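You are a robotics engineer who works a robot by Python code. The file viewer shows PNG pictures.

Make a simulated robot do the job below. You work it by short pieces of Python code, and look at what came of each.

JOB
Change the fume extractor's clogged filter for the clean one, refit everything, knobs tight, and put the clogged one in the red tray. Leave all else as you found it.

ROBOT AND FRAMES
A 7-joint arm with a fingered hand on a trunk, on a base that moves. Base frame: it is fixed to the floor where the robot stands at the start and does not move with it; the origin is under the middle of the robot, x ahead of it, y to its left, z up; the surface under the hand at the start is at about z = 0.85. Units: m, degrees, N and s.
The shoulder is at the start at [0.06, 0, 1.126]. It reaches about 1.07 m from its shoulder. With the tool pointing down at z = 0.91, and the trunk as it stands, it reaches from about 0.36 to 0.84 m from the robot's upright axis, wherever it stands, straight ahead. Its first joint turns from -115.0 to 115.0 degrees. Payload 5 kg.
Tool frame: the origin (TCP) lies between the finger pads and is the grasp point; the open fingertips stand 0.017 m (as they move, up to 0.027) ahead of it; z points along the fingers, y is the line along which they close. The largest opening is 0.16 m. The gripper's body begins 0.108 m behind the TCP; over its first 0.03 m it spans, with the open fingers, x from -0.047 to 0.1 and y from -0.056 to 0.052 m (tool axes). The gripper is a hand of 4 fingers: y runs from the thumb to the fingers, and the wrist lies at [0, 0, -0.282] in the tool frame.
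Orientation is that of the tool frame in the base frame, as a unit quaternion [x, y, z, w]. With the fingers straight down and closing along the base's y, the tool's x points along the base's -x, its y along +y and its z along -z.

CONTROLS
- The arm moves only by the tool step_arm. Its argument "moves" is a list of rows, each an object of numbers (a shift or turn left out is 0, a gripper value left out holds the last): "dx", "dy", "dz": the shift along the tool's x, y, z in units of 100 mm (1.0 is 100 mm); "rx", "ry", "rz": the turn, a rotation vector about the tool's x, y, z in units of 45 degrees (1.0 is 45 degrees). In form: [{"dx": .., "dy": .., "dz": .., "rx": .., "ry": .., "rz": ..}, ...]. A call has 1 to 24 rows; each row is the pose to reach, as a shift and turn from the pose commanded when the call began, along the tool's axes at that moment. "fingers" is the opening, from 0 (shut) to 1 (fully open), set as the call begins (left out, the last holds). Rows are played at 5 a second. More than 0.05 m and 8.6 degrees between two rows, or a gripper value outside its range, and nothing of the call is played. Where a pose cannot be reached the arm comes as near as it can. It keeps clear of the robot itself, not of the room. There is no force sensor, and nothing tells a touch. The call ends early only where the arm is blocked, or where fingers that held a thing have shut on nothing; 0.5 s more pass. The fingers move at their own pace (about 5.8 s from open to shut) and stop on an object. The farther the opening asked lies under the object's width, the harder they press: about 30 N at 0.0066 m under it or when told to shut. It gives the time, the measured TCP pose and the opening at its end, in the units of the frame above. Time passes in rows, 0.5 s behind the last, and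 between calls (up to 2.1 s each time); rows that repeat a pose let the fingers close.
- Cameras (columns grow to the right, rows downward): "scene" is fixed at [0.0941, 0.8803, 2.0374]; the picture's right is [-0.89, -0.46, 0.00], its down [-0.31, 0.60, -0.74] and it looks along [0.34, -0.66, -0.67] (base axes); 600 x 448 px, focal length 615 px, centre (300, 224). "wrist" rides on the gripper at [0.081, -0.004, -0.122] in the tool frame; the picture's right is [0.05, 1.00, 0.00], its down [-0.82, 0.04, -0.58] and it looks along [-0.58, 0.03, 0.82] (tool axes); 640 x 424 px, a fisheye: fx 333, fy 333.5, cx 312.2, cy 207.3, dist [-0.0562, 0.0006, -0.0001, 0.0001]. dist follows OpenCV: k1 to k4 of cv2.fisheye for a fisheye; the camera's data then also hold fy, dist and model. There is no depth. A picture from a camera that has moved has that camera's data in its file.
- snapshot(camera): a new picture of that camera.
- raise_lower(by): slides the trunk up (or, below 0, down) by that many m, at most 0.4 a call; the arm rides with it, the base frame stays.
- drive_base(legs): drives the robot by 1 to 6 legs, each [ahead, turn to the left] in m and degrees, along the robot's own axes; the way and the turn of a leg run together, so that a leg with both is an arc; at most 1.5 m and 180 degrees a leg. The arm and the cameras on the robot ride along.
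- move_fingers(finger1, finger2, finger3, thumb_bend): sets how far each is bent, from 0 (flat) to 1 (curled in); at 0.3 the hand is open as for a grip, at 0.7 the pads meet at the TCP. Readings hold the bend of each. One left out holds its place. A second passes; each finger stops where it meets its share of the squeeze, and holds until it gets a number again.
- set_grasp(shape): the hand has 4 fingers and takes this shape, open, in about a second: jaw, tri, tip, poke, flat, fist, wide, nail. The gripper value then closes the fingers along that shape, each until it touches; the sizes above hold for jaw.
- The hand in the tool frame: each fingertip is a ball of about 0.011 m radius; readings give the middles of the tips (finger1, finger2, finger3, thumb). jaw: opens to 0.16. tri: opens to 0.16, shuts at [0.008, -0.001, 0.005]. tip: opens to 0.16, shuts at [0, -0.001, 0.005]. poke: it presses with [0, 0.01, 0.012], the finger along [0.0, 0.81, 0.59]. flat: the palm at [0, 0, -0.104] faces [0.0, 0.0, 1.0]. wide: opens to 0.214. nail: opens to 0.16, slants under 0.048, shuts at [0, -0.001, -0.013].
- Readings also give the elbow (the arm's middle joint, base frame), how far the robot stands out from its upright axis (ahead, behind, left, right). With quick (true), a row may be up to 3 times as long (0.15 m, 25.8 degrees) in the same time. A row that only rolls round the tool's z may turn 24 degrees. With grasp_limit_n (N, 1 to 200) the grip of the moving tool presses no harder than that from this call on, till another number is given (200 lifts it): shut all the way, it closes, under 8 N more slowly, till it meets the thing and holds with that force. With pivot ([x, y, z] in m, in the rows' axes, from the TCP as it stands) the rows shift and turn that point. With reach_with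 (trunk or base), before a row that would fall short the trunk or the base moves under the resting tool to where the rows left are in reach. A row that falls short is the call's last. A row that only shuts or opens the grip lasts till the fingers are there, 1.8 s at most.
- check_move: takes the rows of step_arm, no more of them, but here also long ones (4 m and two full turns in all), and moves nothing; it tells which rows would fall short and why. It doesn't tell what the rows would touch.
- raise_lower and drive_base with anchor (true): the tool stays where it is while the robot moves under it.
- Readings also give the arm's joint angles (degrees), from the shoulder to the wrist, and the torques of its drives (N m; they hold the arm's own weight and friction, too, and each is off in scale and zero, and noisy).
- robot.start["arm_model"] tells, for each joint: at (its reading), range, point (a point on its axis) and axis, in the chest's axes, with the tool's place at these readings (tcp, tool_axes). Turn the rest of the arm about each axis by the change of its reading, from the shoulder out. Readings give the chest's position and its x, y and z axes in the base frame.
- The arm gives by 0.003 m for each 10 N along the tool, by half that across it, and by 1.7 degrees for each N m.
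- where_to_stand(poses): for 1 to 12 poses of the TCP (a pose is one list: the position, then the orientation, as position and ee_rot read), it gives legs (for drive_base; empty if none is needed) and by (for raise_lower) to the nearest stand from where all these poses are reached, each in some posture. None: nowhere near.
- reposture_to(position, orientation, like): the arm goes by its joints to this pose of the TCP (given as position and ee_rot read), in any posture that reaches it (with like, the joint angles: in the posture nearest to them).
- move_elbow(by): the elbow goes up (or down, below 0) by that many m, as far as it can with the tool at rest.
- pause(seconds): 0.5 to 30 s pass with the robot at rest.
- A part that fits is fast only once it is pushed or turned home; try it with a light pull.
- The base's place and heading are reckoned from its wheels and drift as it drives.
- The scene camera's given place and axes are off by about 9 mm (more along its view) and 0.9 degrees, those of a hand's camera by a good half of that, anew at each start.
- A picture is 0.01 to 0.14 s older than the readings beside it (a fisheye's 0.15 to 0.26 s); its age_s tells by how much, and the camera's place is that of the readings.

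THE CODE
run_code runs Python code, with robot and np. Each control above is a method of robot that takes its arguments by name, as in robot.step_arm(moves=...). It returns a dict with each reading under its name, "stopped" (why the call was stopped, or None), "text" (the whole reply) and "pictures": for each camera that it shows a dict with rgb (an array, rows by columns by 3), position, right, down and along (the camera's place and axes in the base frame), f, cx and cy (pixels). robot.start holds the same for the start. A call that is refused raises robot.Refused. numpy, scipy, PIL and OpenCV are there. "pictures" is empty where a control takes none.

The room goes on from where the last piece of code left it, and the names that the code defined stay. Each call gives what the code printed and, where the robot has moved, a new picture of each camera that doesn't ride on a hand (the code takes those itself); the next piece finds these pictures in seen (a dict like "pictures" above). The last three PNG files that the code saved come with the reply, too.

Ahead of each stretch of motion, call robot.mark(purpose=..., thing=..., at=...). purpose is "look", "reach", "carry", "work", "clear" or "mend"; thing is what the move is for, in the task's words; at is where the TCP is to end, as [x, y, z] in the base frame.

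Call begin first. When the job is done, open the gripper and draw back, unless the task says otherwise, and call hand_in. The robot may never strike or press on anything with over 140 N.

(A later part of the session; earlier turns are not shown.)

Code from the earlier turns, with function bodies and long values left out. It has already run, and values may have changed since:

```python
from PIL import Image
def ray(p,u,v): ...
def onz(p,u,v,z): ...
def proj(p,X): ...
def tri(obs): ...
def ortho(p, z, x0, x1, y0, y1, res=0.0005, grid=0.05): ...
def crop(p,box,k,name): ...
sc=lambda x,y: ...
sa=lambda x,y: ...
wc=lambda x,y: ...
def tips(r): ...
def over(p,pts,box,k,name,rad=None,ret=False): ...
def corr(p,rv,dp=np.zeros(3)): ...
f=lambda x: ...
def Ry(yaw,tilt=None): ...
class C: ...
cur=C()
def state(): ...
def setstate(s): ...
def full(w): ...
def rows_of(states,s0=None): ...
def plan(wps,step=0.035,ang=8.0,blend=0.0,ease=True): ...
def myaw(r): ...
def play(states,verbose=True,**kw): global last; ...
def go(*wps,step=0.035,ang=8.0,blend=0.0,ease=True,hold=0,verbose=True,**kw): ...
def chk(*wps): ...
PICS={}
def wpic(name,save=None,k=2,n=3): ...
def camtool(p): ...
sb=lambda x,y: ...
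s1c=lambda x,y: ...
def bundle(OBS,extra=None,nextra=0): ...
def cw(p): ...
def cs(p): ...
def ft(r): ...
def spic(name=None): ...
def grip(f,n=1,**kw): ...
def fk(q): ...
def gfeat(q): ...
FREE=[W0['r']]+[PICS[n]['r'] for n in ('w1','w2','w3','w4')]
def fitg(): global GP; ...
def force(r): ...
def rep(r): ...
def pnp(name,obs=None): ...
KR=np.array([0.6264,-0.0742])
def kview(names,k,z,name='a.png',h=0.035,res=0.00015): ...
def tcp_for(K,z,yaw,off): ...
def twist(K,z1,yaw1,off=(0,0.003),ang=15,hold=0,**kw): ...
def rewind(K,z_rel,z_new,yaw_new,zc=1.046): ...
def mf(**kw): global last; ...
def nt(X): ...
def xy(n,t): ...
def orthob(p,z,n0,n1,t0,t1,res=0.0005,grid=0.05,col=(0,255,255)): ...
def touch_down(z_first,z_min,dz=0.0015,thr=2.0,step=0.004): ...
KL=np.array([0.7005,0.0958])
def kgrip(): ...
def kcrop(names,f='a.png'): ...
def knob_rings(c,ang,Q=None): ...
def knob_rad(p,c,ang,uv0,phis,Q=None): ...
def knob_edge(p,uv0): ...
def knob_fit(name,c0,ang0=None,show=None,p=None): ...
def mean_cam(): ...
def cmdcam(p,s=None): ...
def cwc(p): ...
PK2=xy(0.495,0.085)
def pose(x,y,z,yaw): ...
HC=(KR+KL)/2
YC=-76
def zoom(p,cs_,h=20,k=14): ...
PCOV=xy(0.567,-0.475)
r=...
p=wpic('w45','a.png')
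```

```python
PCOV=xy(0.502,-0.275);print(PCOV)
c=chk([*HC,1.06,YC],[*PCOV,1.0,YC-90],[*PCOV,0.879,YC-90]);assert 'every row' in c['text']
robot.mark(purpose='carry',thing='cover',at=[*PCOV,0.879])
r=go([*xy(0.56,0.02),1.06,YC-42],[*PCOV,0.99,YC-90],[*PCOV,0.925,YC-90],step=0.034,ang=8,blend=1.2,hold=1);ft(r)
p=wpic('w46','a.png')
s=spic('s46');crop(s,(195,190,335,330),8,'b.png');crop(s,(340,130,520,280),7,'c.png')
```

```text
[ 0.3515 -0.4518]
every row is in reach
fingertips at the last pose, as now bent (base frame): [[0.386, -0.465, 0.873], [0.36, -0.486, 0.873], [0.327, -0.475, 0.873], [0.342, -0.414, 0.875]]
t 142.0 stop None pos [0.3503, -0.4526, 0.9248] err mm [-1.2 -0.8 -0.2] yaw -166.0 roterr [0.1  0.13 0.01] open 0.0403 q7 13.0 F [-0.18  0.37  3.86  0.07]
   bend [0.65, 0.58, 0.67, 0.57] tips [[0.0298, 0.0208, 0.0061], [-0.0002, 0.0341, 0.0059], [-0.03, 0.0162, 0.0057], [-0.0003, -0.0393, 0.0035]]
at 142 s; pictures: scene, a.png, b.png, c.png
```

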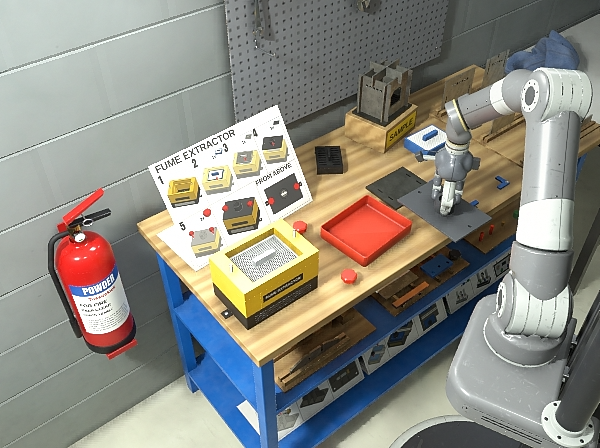

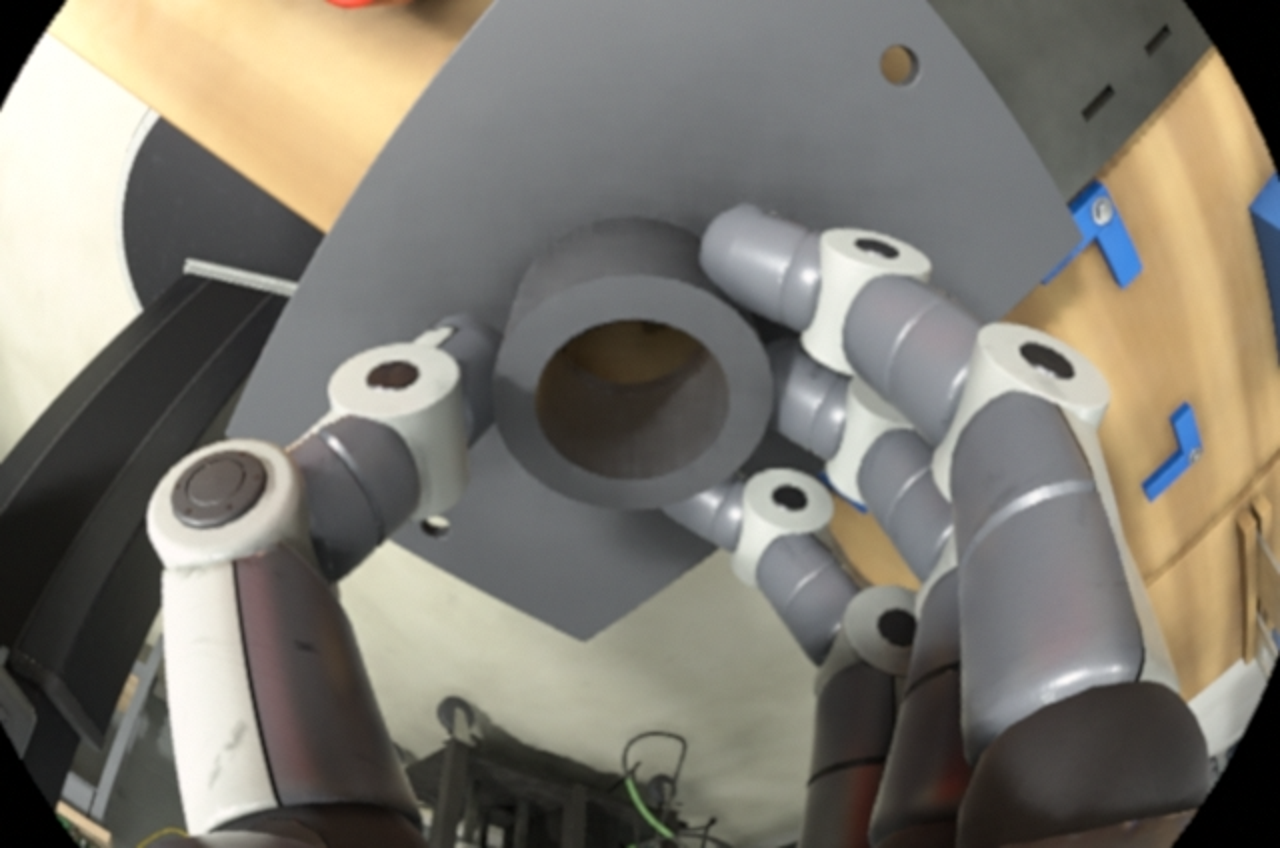

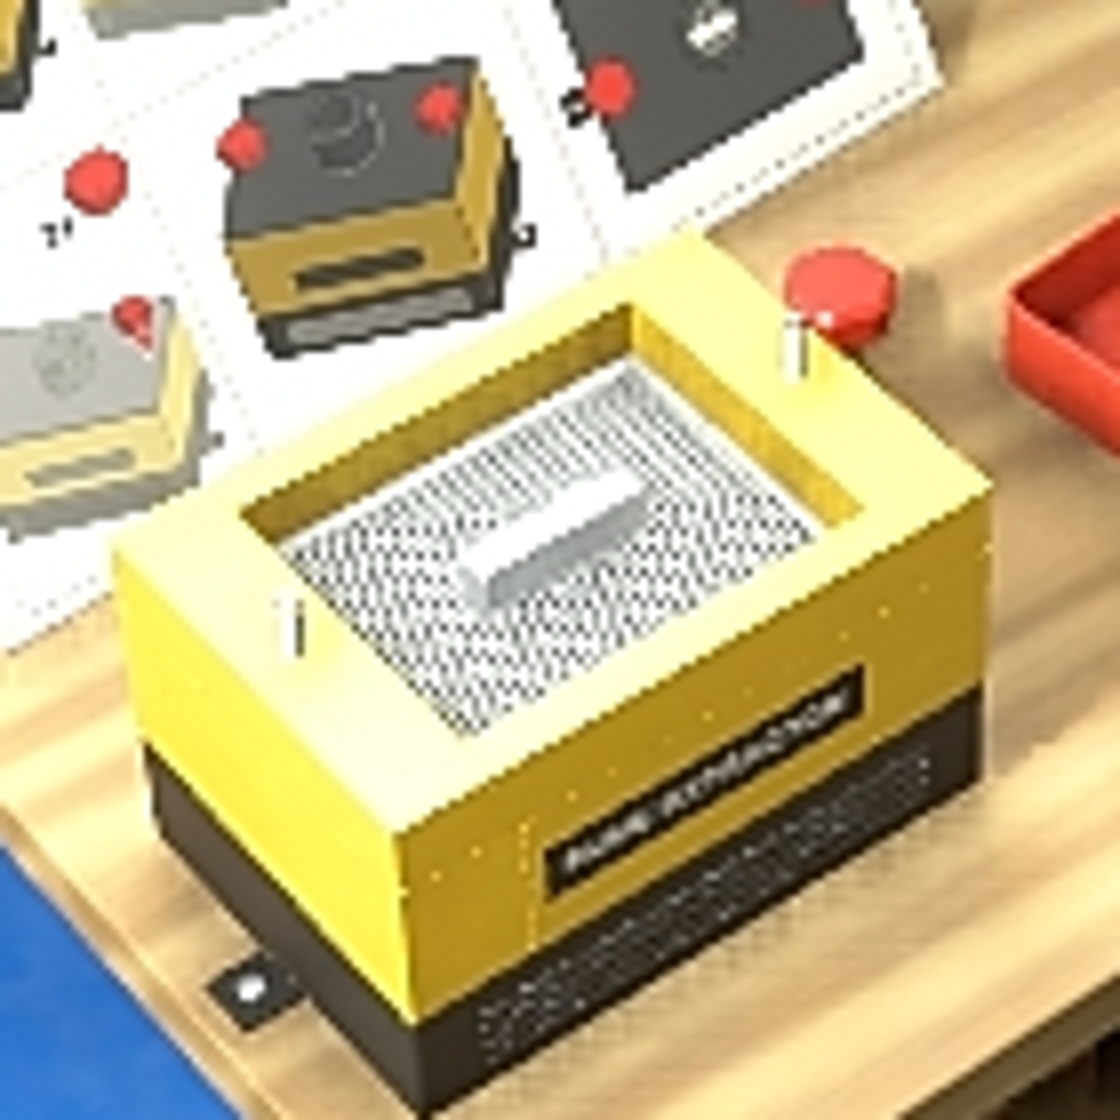

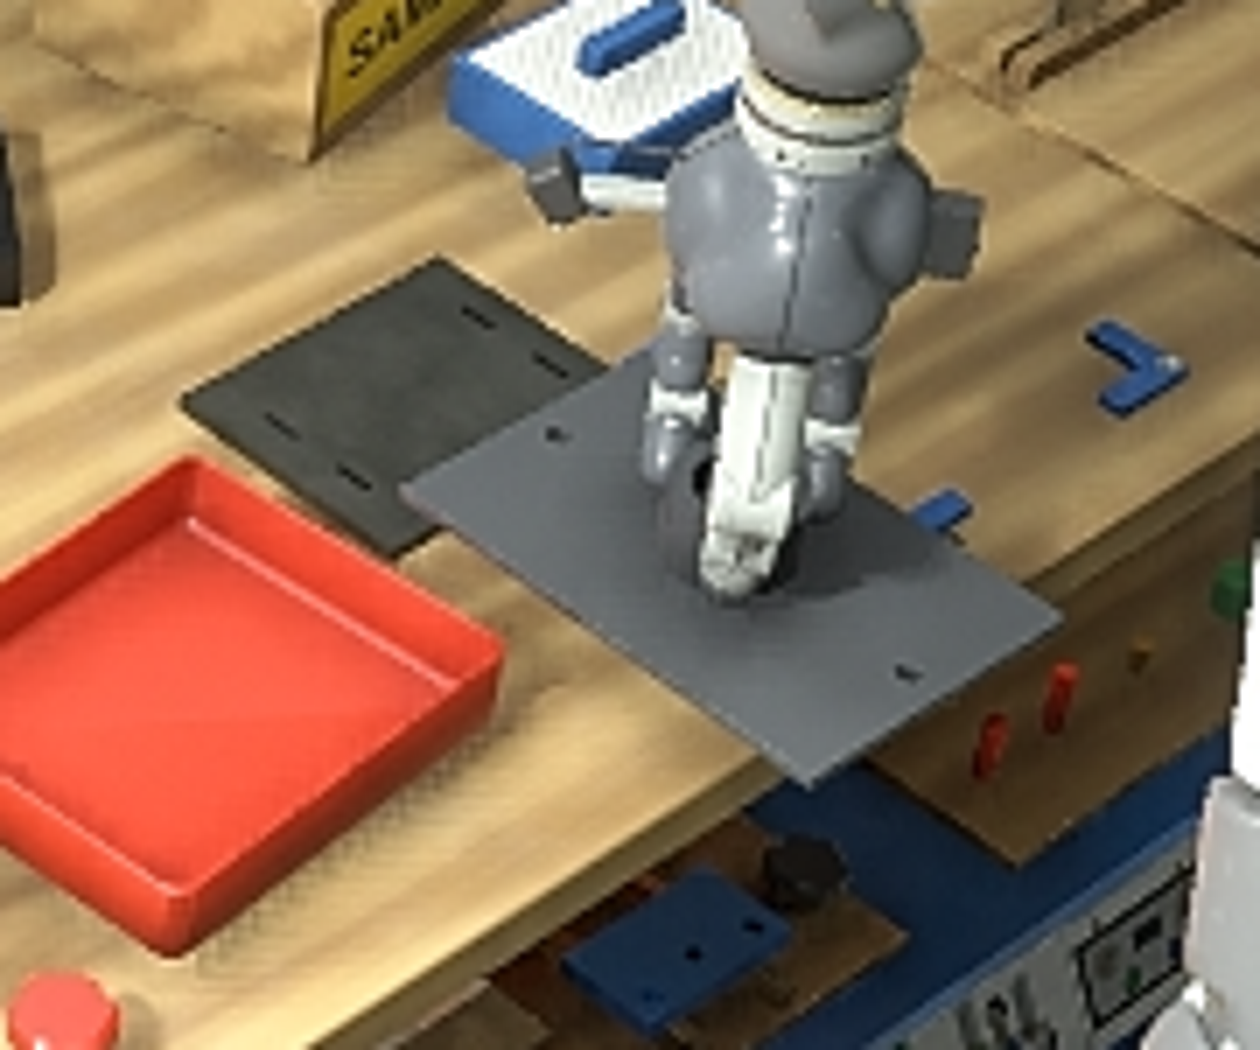

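```python
s=cs(PICS['s46']); f=lambda x,y:(340+x/7-.5,130+y/7-.5)
zc=0.994-(1.019-0.925)
print('cover',[nt(onz(s,*f(*q),zc)) for q in[(400,487),(805,784),(1062,617)]])
print('plate',[nt(onz(s,*f(*q),0.855)) for q in[(392,553),(180,404)]],'tray',nt(onz(s,*f(503,645),0.889)),'edge',nt(onz(s,*f(765,757),0.851)))
p=cwc(PICS['w46'])
print('w cover corner',nt(onz(p,*wc(1087,240),zc)),'L',nt(onz(p,*wc(1096,180),0.858)),nt(onz(p,*wc(1042,285),0.858)),'edge',nt(onz(p,*wc(323,233),0.851)))
```

```text
cover [array([ 0.6112, -0.1997]), array([ 0.3913, -0.1936]), array([ 0.3897, -0.3445])]
plate [array([ 0.6178, -0.208 ]), array([ 0.7457, -0.2072])] tray [ 0.5255 -0.172 ] edge [ 0.4398 -0.238 ]
w cover corner [ 0.6118 -0.3488] L [ 0.6434 -0.3677] [ 0.6001 -0.385 ] edge [ 0.4421 -0.1869]
at 142 s; pictures: none, as the robot has not moved
```

```python
r=go([*PCOV,0.885,YC-90],step=0.014,ease=True)
ok=touch_down(0.879,0.873,thr=2.5);print(ok)
wpic('w47')
robot.mark(purpose='clear',thing='cover',at=[*PCOV,0.93])
r=grip(0.47);p=wpic('w48','a.png');FREE.append(p['r']);fitg();ZCOV=cur.p[2]
s=cs(PICS['s46'])
Image.fromarray(np.hstack([orthob(s,z,0.50,0.71,0.14,0.41,0.0004,0.02) for z in(0.991,0.968)])).save('b.png')
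```

```text
t 143.3 stop None pos [0.3521, -0.4521, 0.8857] err mm [ 0.6 -0.3  0.7] yaw -166.0 roterr [0.1  0.13 0.01] open 0.0403 q7 16.7 F [-0.33 -0.61  2.48 -0.04]
t 143.9 stop None pos [0.3533, -0.4514, 0.8826] err mm [1.8 0.4 3.6] yaw -166.0 roterr [-0.36  0.07  0.14] open 0.0403 q7 17.1 F [ 0.54 -0.34 -2.99 -0.1 ]
True
t 145.3 stop None pos [0.3523, -0.4527, 0.8806] err mm [ 0.8 -0.9  1.6] yaw -166.0 roterr [-0.01  0.11 -0.11] open 0.0764 q7 17.0 F [-0.68  0.01  0.06  0.  ]
   bend [0.51, 0.51, 0.51, 0.51] tips [[0.0293, 0.0481, 0.0061], [0.0003, 0.0484, 0.0062], [-0.0299, 0.0486, 0.0064], [0.001, -0.0513, 0.0031]]
at 145 s; pictures: scene, a.png, b.png
```

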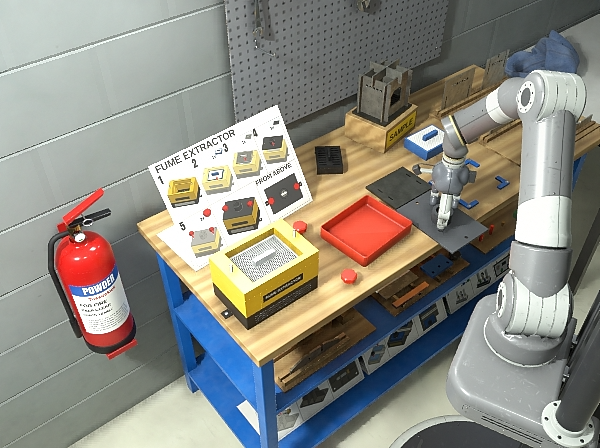

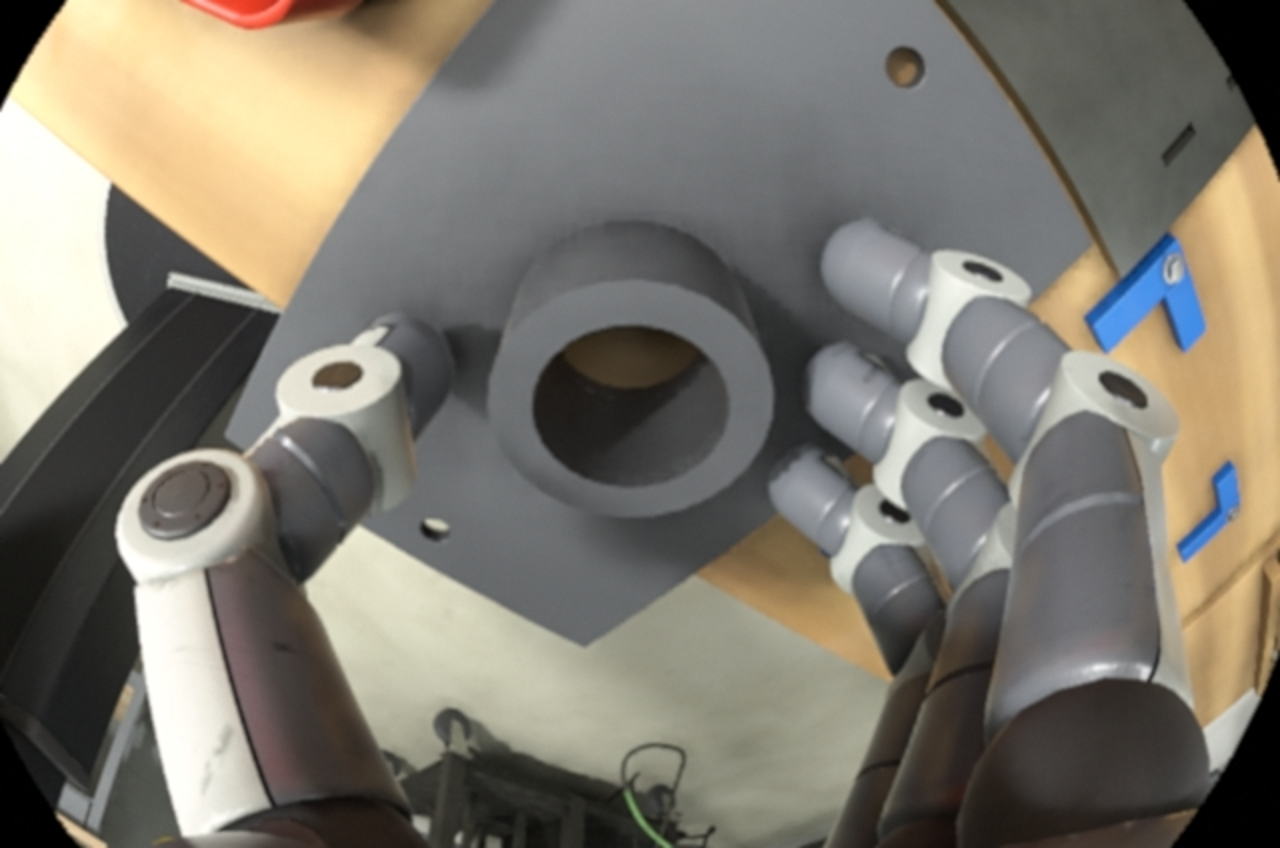

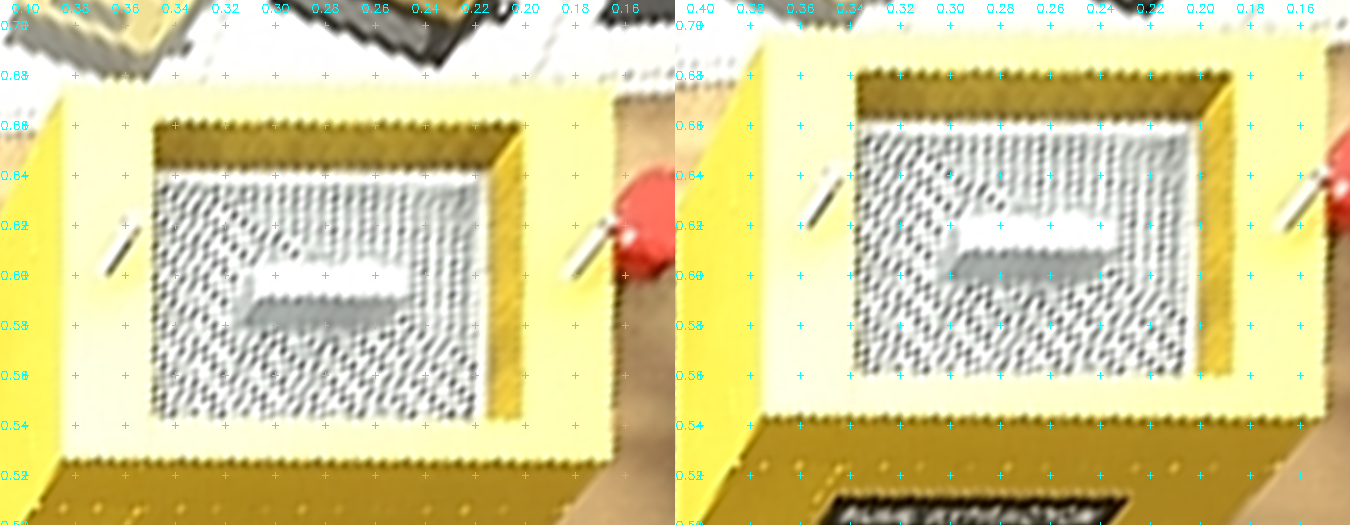

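```python
YH=-113.45
HC=np.array([0.6629,0.0106])
robot.mark(purpose='reach',thing='mesh screen',at=[*HC,0.987])
r=go([*PCOV,0.93,YC-90],step=0.025,ease=False)
r=go([*xy(0.53,-0.12),1.04,-150],[*xy(0.59,0.2),1.055,YH-5],[*HC,1.03,YH],step=0.04,ang=8,blend=1.2,hold=1,fingers=0.21);ft(r)
p=wpic('w49','a.png');FREE.append(p['r']);fitg()
Image.fromarray(np.hstack([orthob(cw(p),z,0.50,0.71,0.14,0.41,0.0004,0.02) for z in(0.991,0.968)])).save('b.png')
```

```text
t 146.4 stop None pos [0.352, -0.451, 0.9276] err mm [ 0.5  0.8 -2.4] yaw -166.0 roterr [-0.01  0.11 -0.11] open 0.0758 q7 13.3 F [0.12 0.06 0.63 0.06]
t 150.3 stop None pos [0.6643, 0.0075, 1.0304] err mm [ 1.4 -3.1  0.4] yaw -113.4 roterr [ 0.1   0.06 -0.22] open 0.0338 q7 16.7 F [ 0.01  0.14 -0.29 -0.08]
   bend [0.61, 0.61, 0.62, 0.61] tips [[0.0298, 0.0276, 0.0067], [-0.0002, 0.0271, 0.0073], [-0.0297, 0.0272, 0.0054], [-0.0006, -0.0285, 0.0036]]
at 150 s; pictures: scene, a.png, b.png
```

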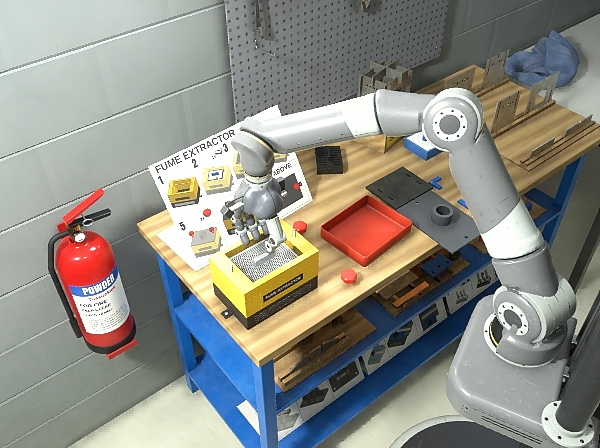

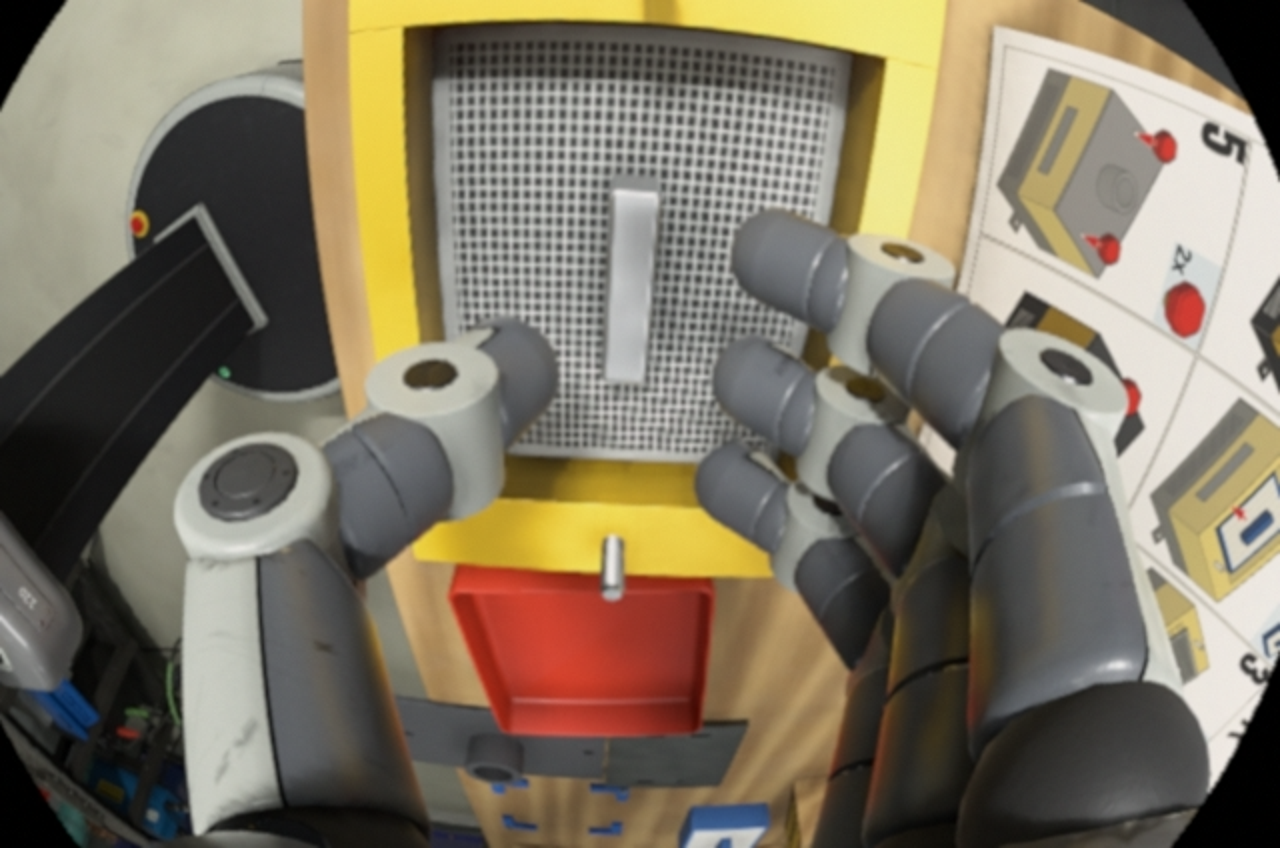

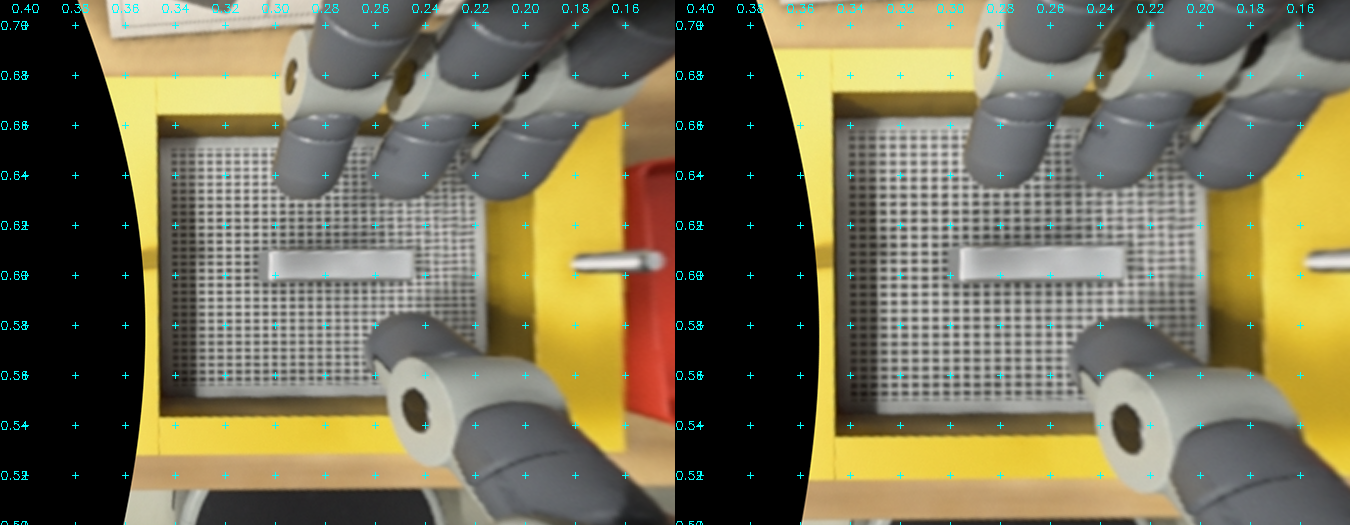

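```python
r=go([*HC,0.9875,YH],step=0.012,hold=1,fingers=0.16);ft(r)
p=wpic('w50','a.png')
Image.fromarray(np.hstack([orthob(cwc(PICS[n]),0.987,0.57,0.64,0.22,0.33,0.00016,0.01) for n in('w49','w50')])).save('b.png')
```

```text
t 151.9 stop None pos [0.6637, 0.01, 0.9865] err mm [ 0.8 -0.6 -1. ] yaw -113.5 roterr [ 0.1   0.06 -0.22] open 0.0255 q7 20.3 F [ 0.28  0.2  -1.35 -0.02]
   bend [0.64, 0.64, 0.64, 0.63] tips [[0.0297, 0.0229, 0.0061], [-0.0002, 0.0231, 0.0061], [-0.0303, 0.0236, 0.0054], [-0.0005, -0.0252, 0.0045]]
at 152 s; pictures: scene, a.png, b.png
```

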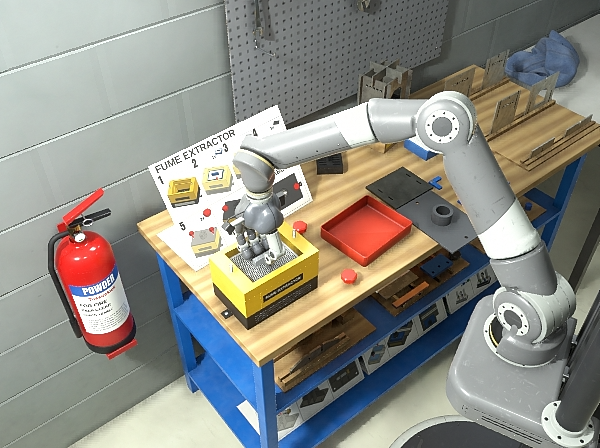

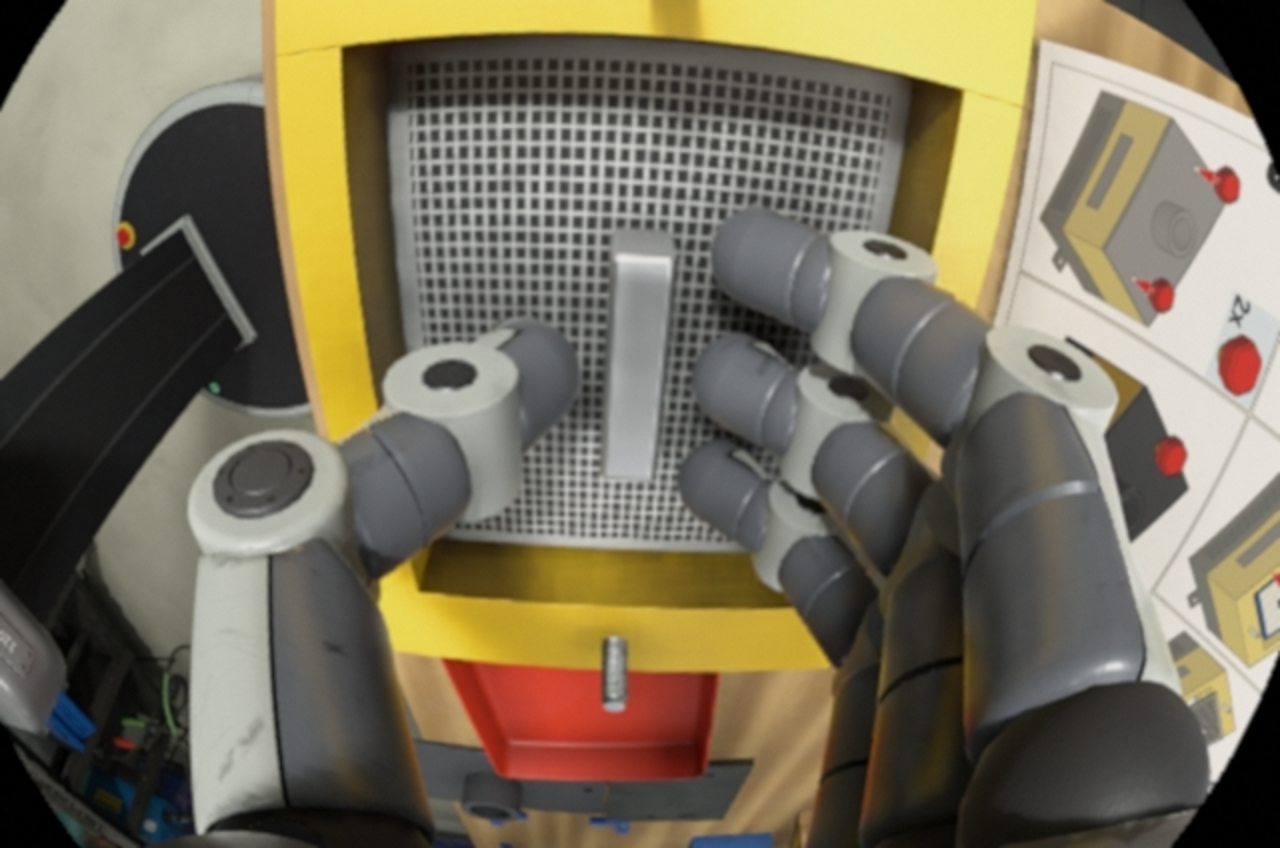

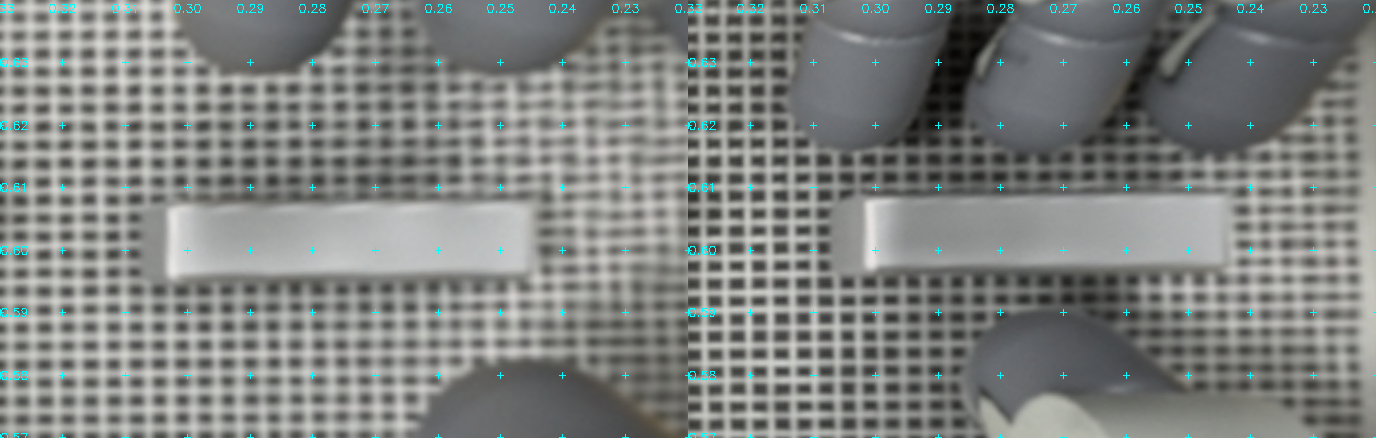

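```python
print('card corner',nt(onz(cwc(PICS['w25']),*wc(174,101),0.853)),'tray FL rim',nt(onz(cwc(PICS['w25']),*wc(865,182),0.889)))
r=grip(0.0);wpic('w51','a.png')
PM=xy(0.763,-0.126)
robot.mark(purpose='carry',thing='mesh screen',at=[*PM,0.877])
r=go([*HC,0.996,YH],step=0.004,ease=False,hold=1);ft(r);wpic('w52')
if force(r)[2]<8:
    r=go([*HC,1.03,YH],step=0.009,ease=False,hold=1);ft(r)
p=wpic('w53','b.png')
crop(spic(),(195,170,335,310),8,'c.png')
```

```text
card corner [ 0.8049 -0.0425] tray FL rim [0.6666 0.041 ]
t 153.4 stop None pos [0.6637, 0.01, 0.9861] err mm [ 0.8 -0.6 -1.4] yaw -113.5 roterr [ 0.1   0.06 -0.06] open 0.0114 q7 20.3 F [-0.31 -0.23  1.44 -0.05]
   bend [0.69, 0.69, 0.69, 0.67] tips [[0.0302, 0.0137, 0.0058], [-0.0005, 0.0138, 0.0059], [-0.0298, 0.0138, 0.0064], [0.0004, -0.0172, 0.0025]]
t 154.5 stop None pos [0.6628, 0.0107, 0.9975] err mm [-0.1  0.1  1.5] yaw -113.5 roterr [ 0.1   0.06 -0.06] open 0.0114 q7 19.5 F [-1.    0.06  0.98 -0.01]
   bend [0.69, 0.69, 0.69, 0.67] tips [[0.0297, 0.0139, 0.0047], [-0.0005, 0.0138, 0.0059], [-0.0298, 0.0138, 0.0064], [0.0004, -0.0172, 0.0025]]
t 155.7 stop None pos [0.6627, 0.0085, 1.0289] err mm [-0.2 -2.1 -1.1] yaw -113.5 roterr [ 0.16 -0.03 -0.22] open 0.0115 q7 16.6 F [0.17 0.3  0.25 0.02]
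   bend [0.69, 0.69, 0.69, 0.67] tips [[0.0297, 0.0139, 0.0047], [-0.0005, 0.0138, 0.0059], [-0.0298, 0.0138, 0.0064], [0.0004, -0.0172, 0.0025]]
at 156 s; pictures: scene, a.png, b.png, c.png
```

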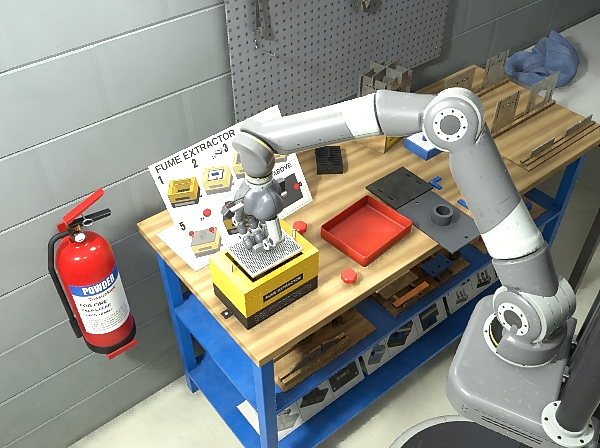

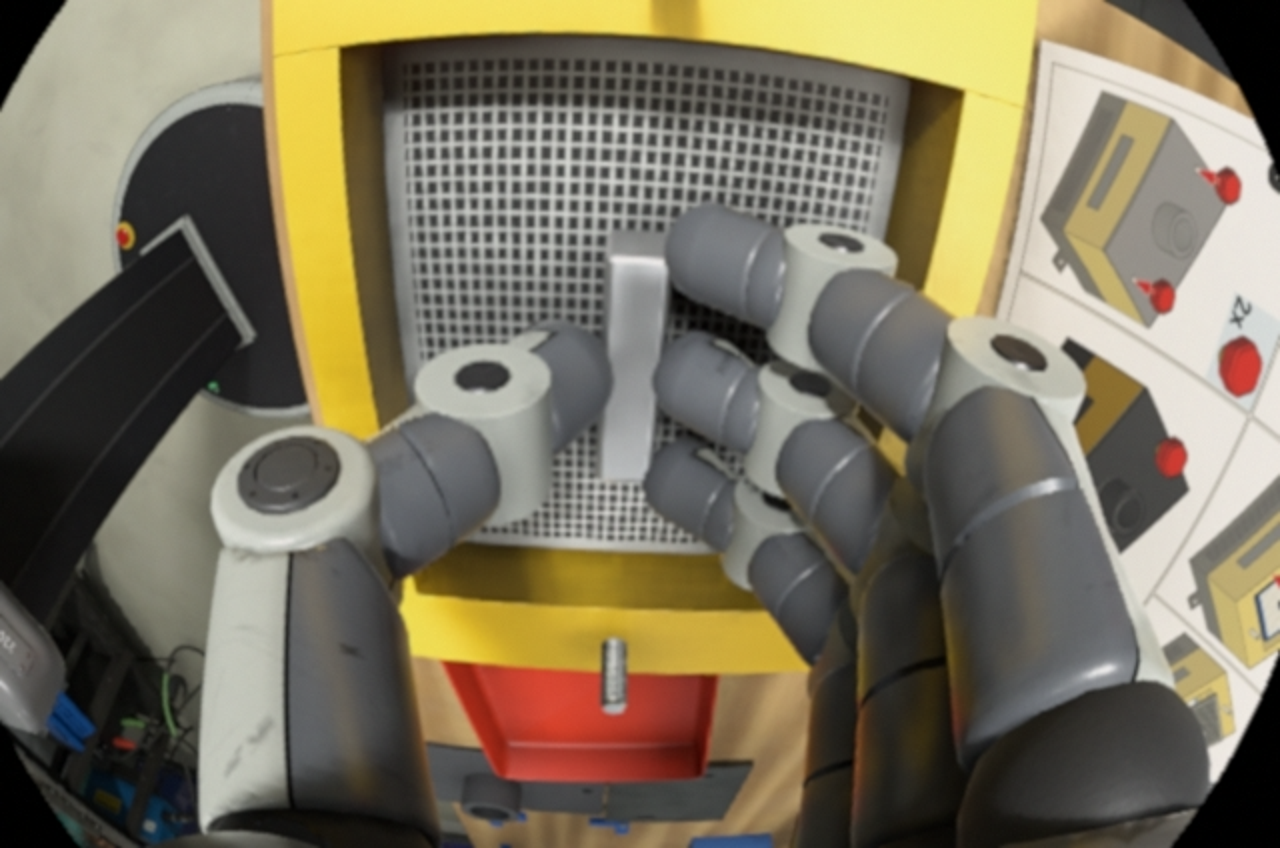

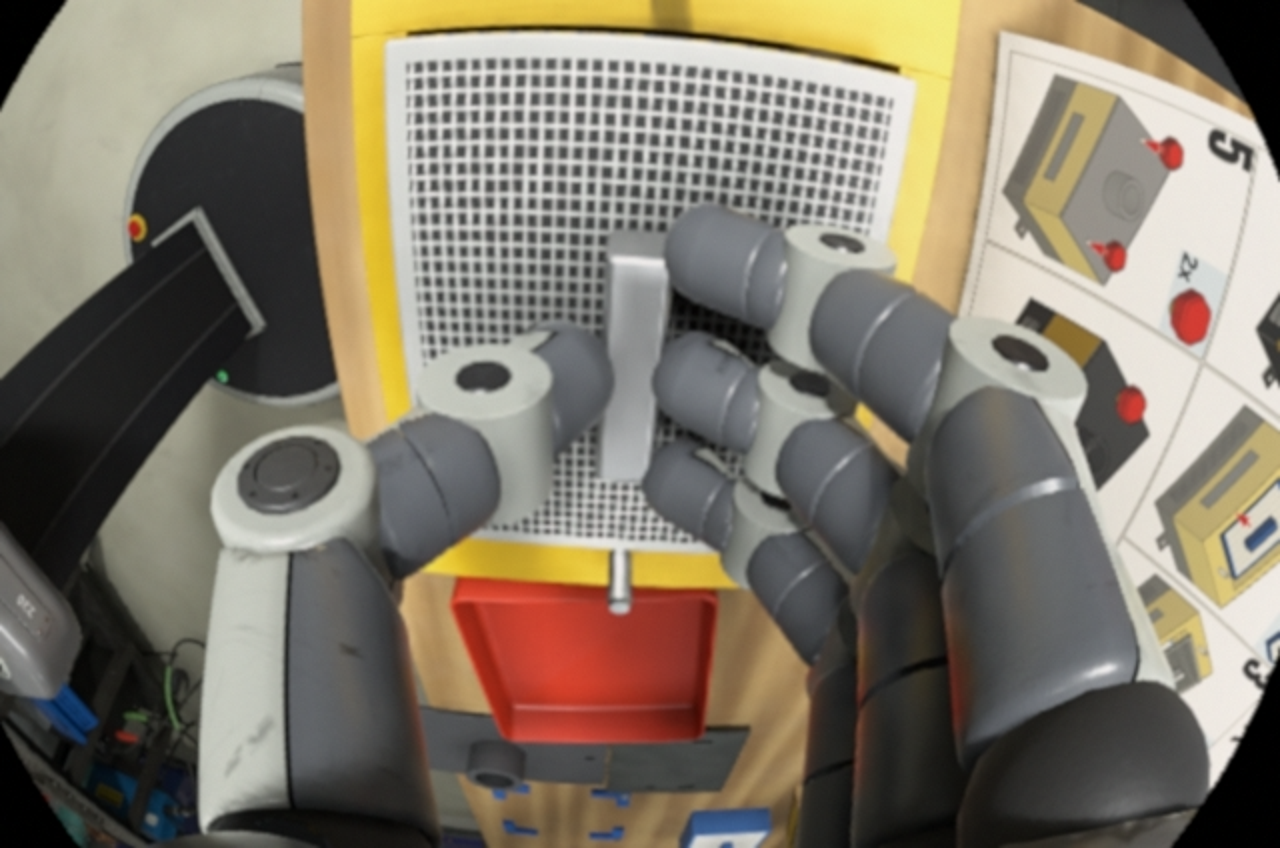

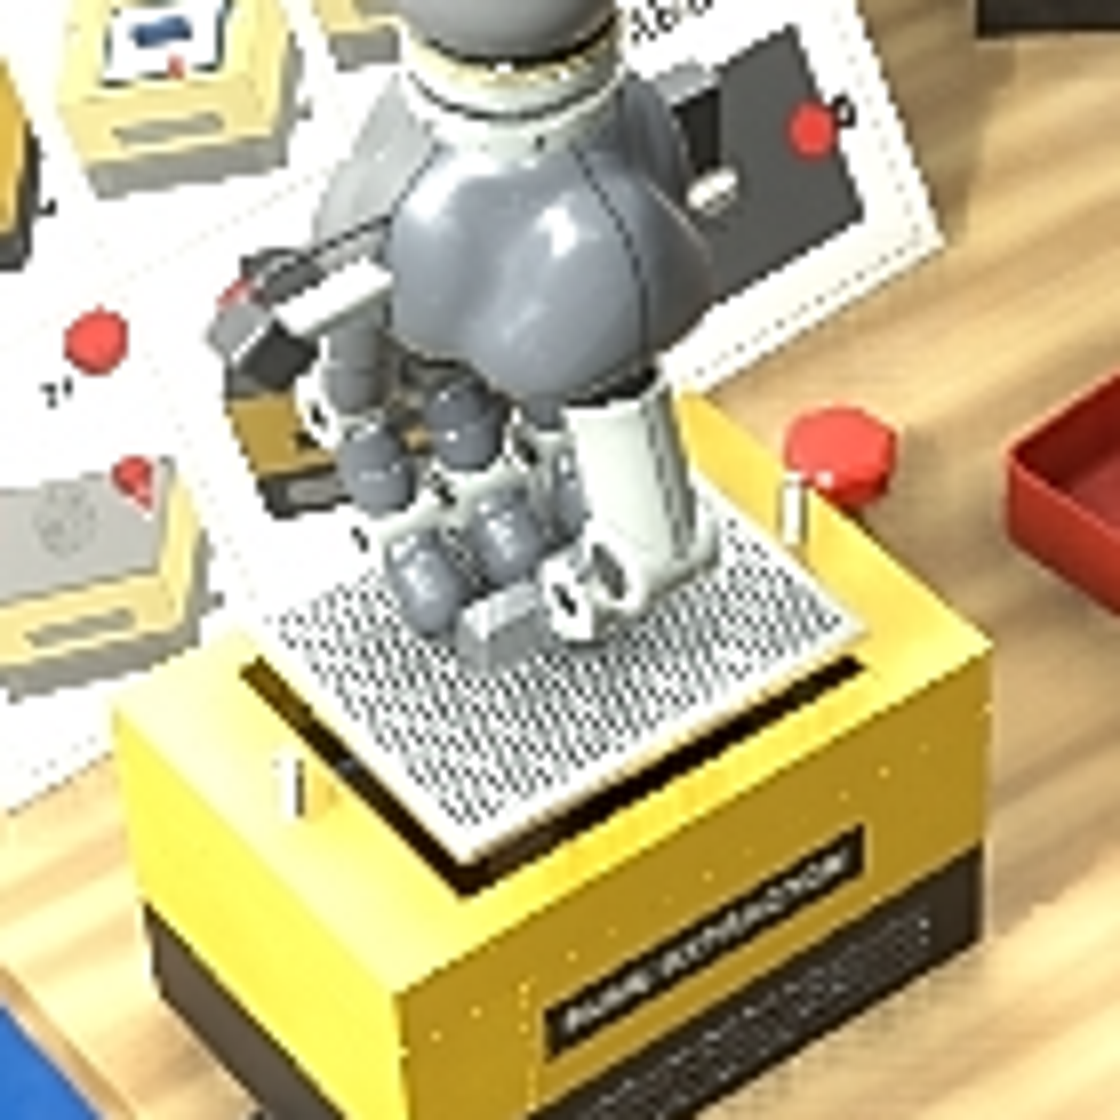

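```python
c=chk([*HC,1.06,YH],[*PM,1.0,YH],[*PM,0.874,YH]);assert 'every row' in c['text']
r=go([*HC,1.068,YH],[*xy(0.66,0.05),1.06,YH],[*PM,0.99,YH],[*PM,0.92,YH],step=0.034,blend=0.9,hold=1);ft(r)
p=wpic('w54','a.png')
s=spic('s54');crop(s,(195,190,335,330),8,'b.png');crop(s,(280,120,420,240),8,'c.png')
```

```text
every row is in reach
fingertips at the last pose, as now bent (base frame): [[0.675, -0.397, 0.869], [0.663, -0.424, 0.868], [0.651, -0.452, 0.868], [0.635, -0.412, 0.871]]
t 159.5 stop None pos [0.6504, -0.4195, 0.9233] err mm [ 0.2 -0.8  3.3] yaw -113.5 roterr [-0.1  -0.06 -0.06] open 0.0115 q7 -24.9 F [-0.2  -0.28  1.23  0.02]
   bend [0.69, 0.69, 0.69, 0.67] tips [[0.0297, 0.0139, 0.0047], [-0.0005, 0.0138, 0.0059], [-0.0298, 0.0138, 0.0064], [0.0004, -0.0172, 0.0025]]
at 160 s; pictures: scene, a.png, b.png, c.png
```

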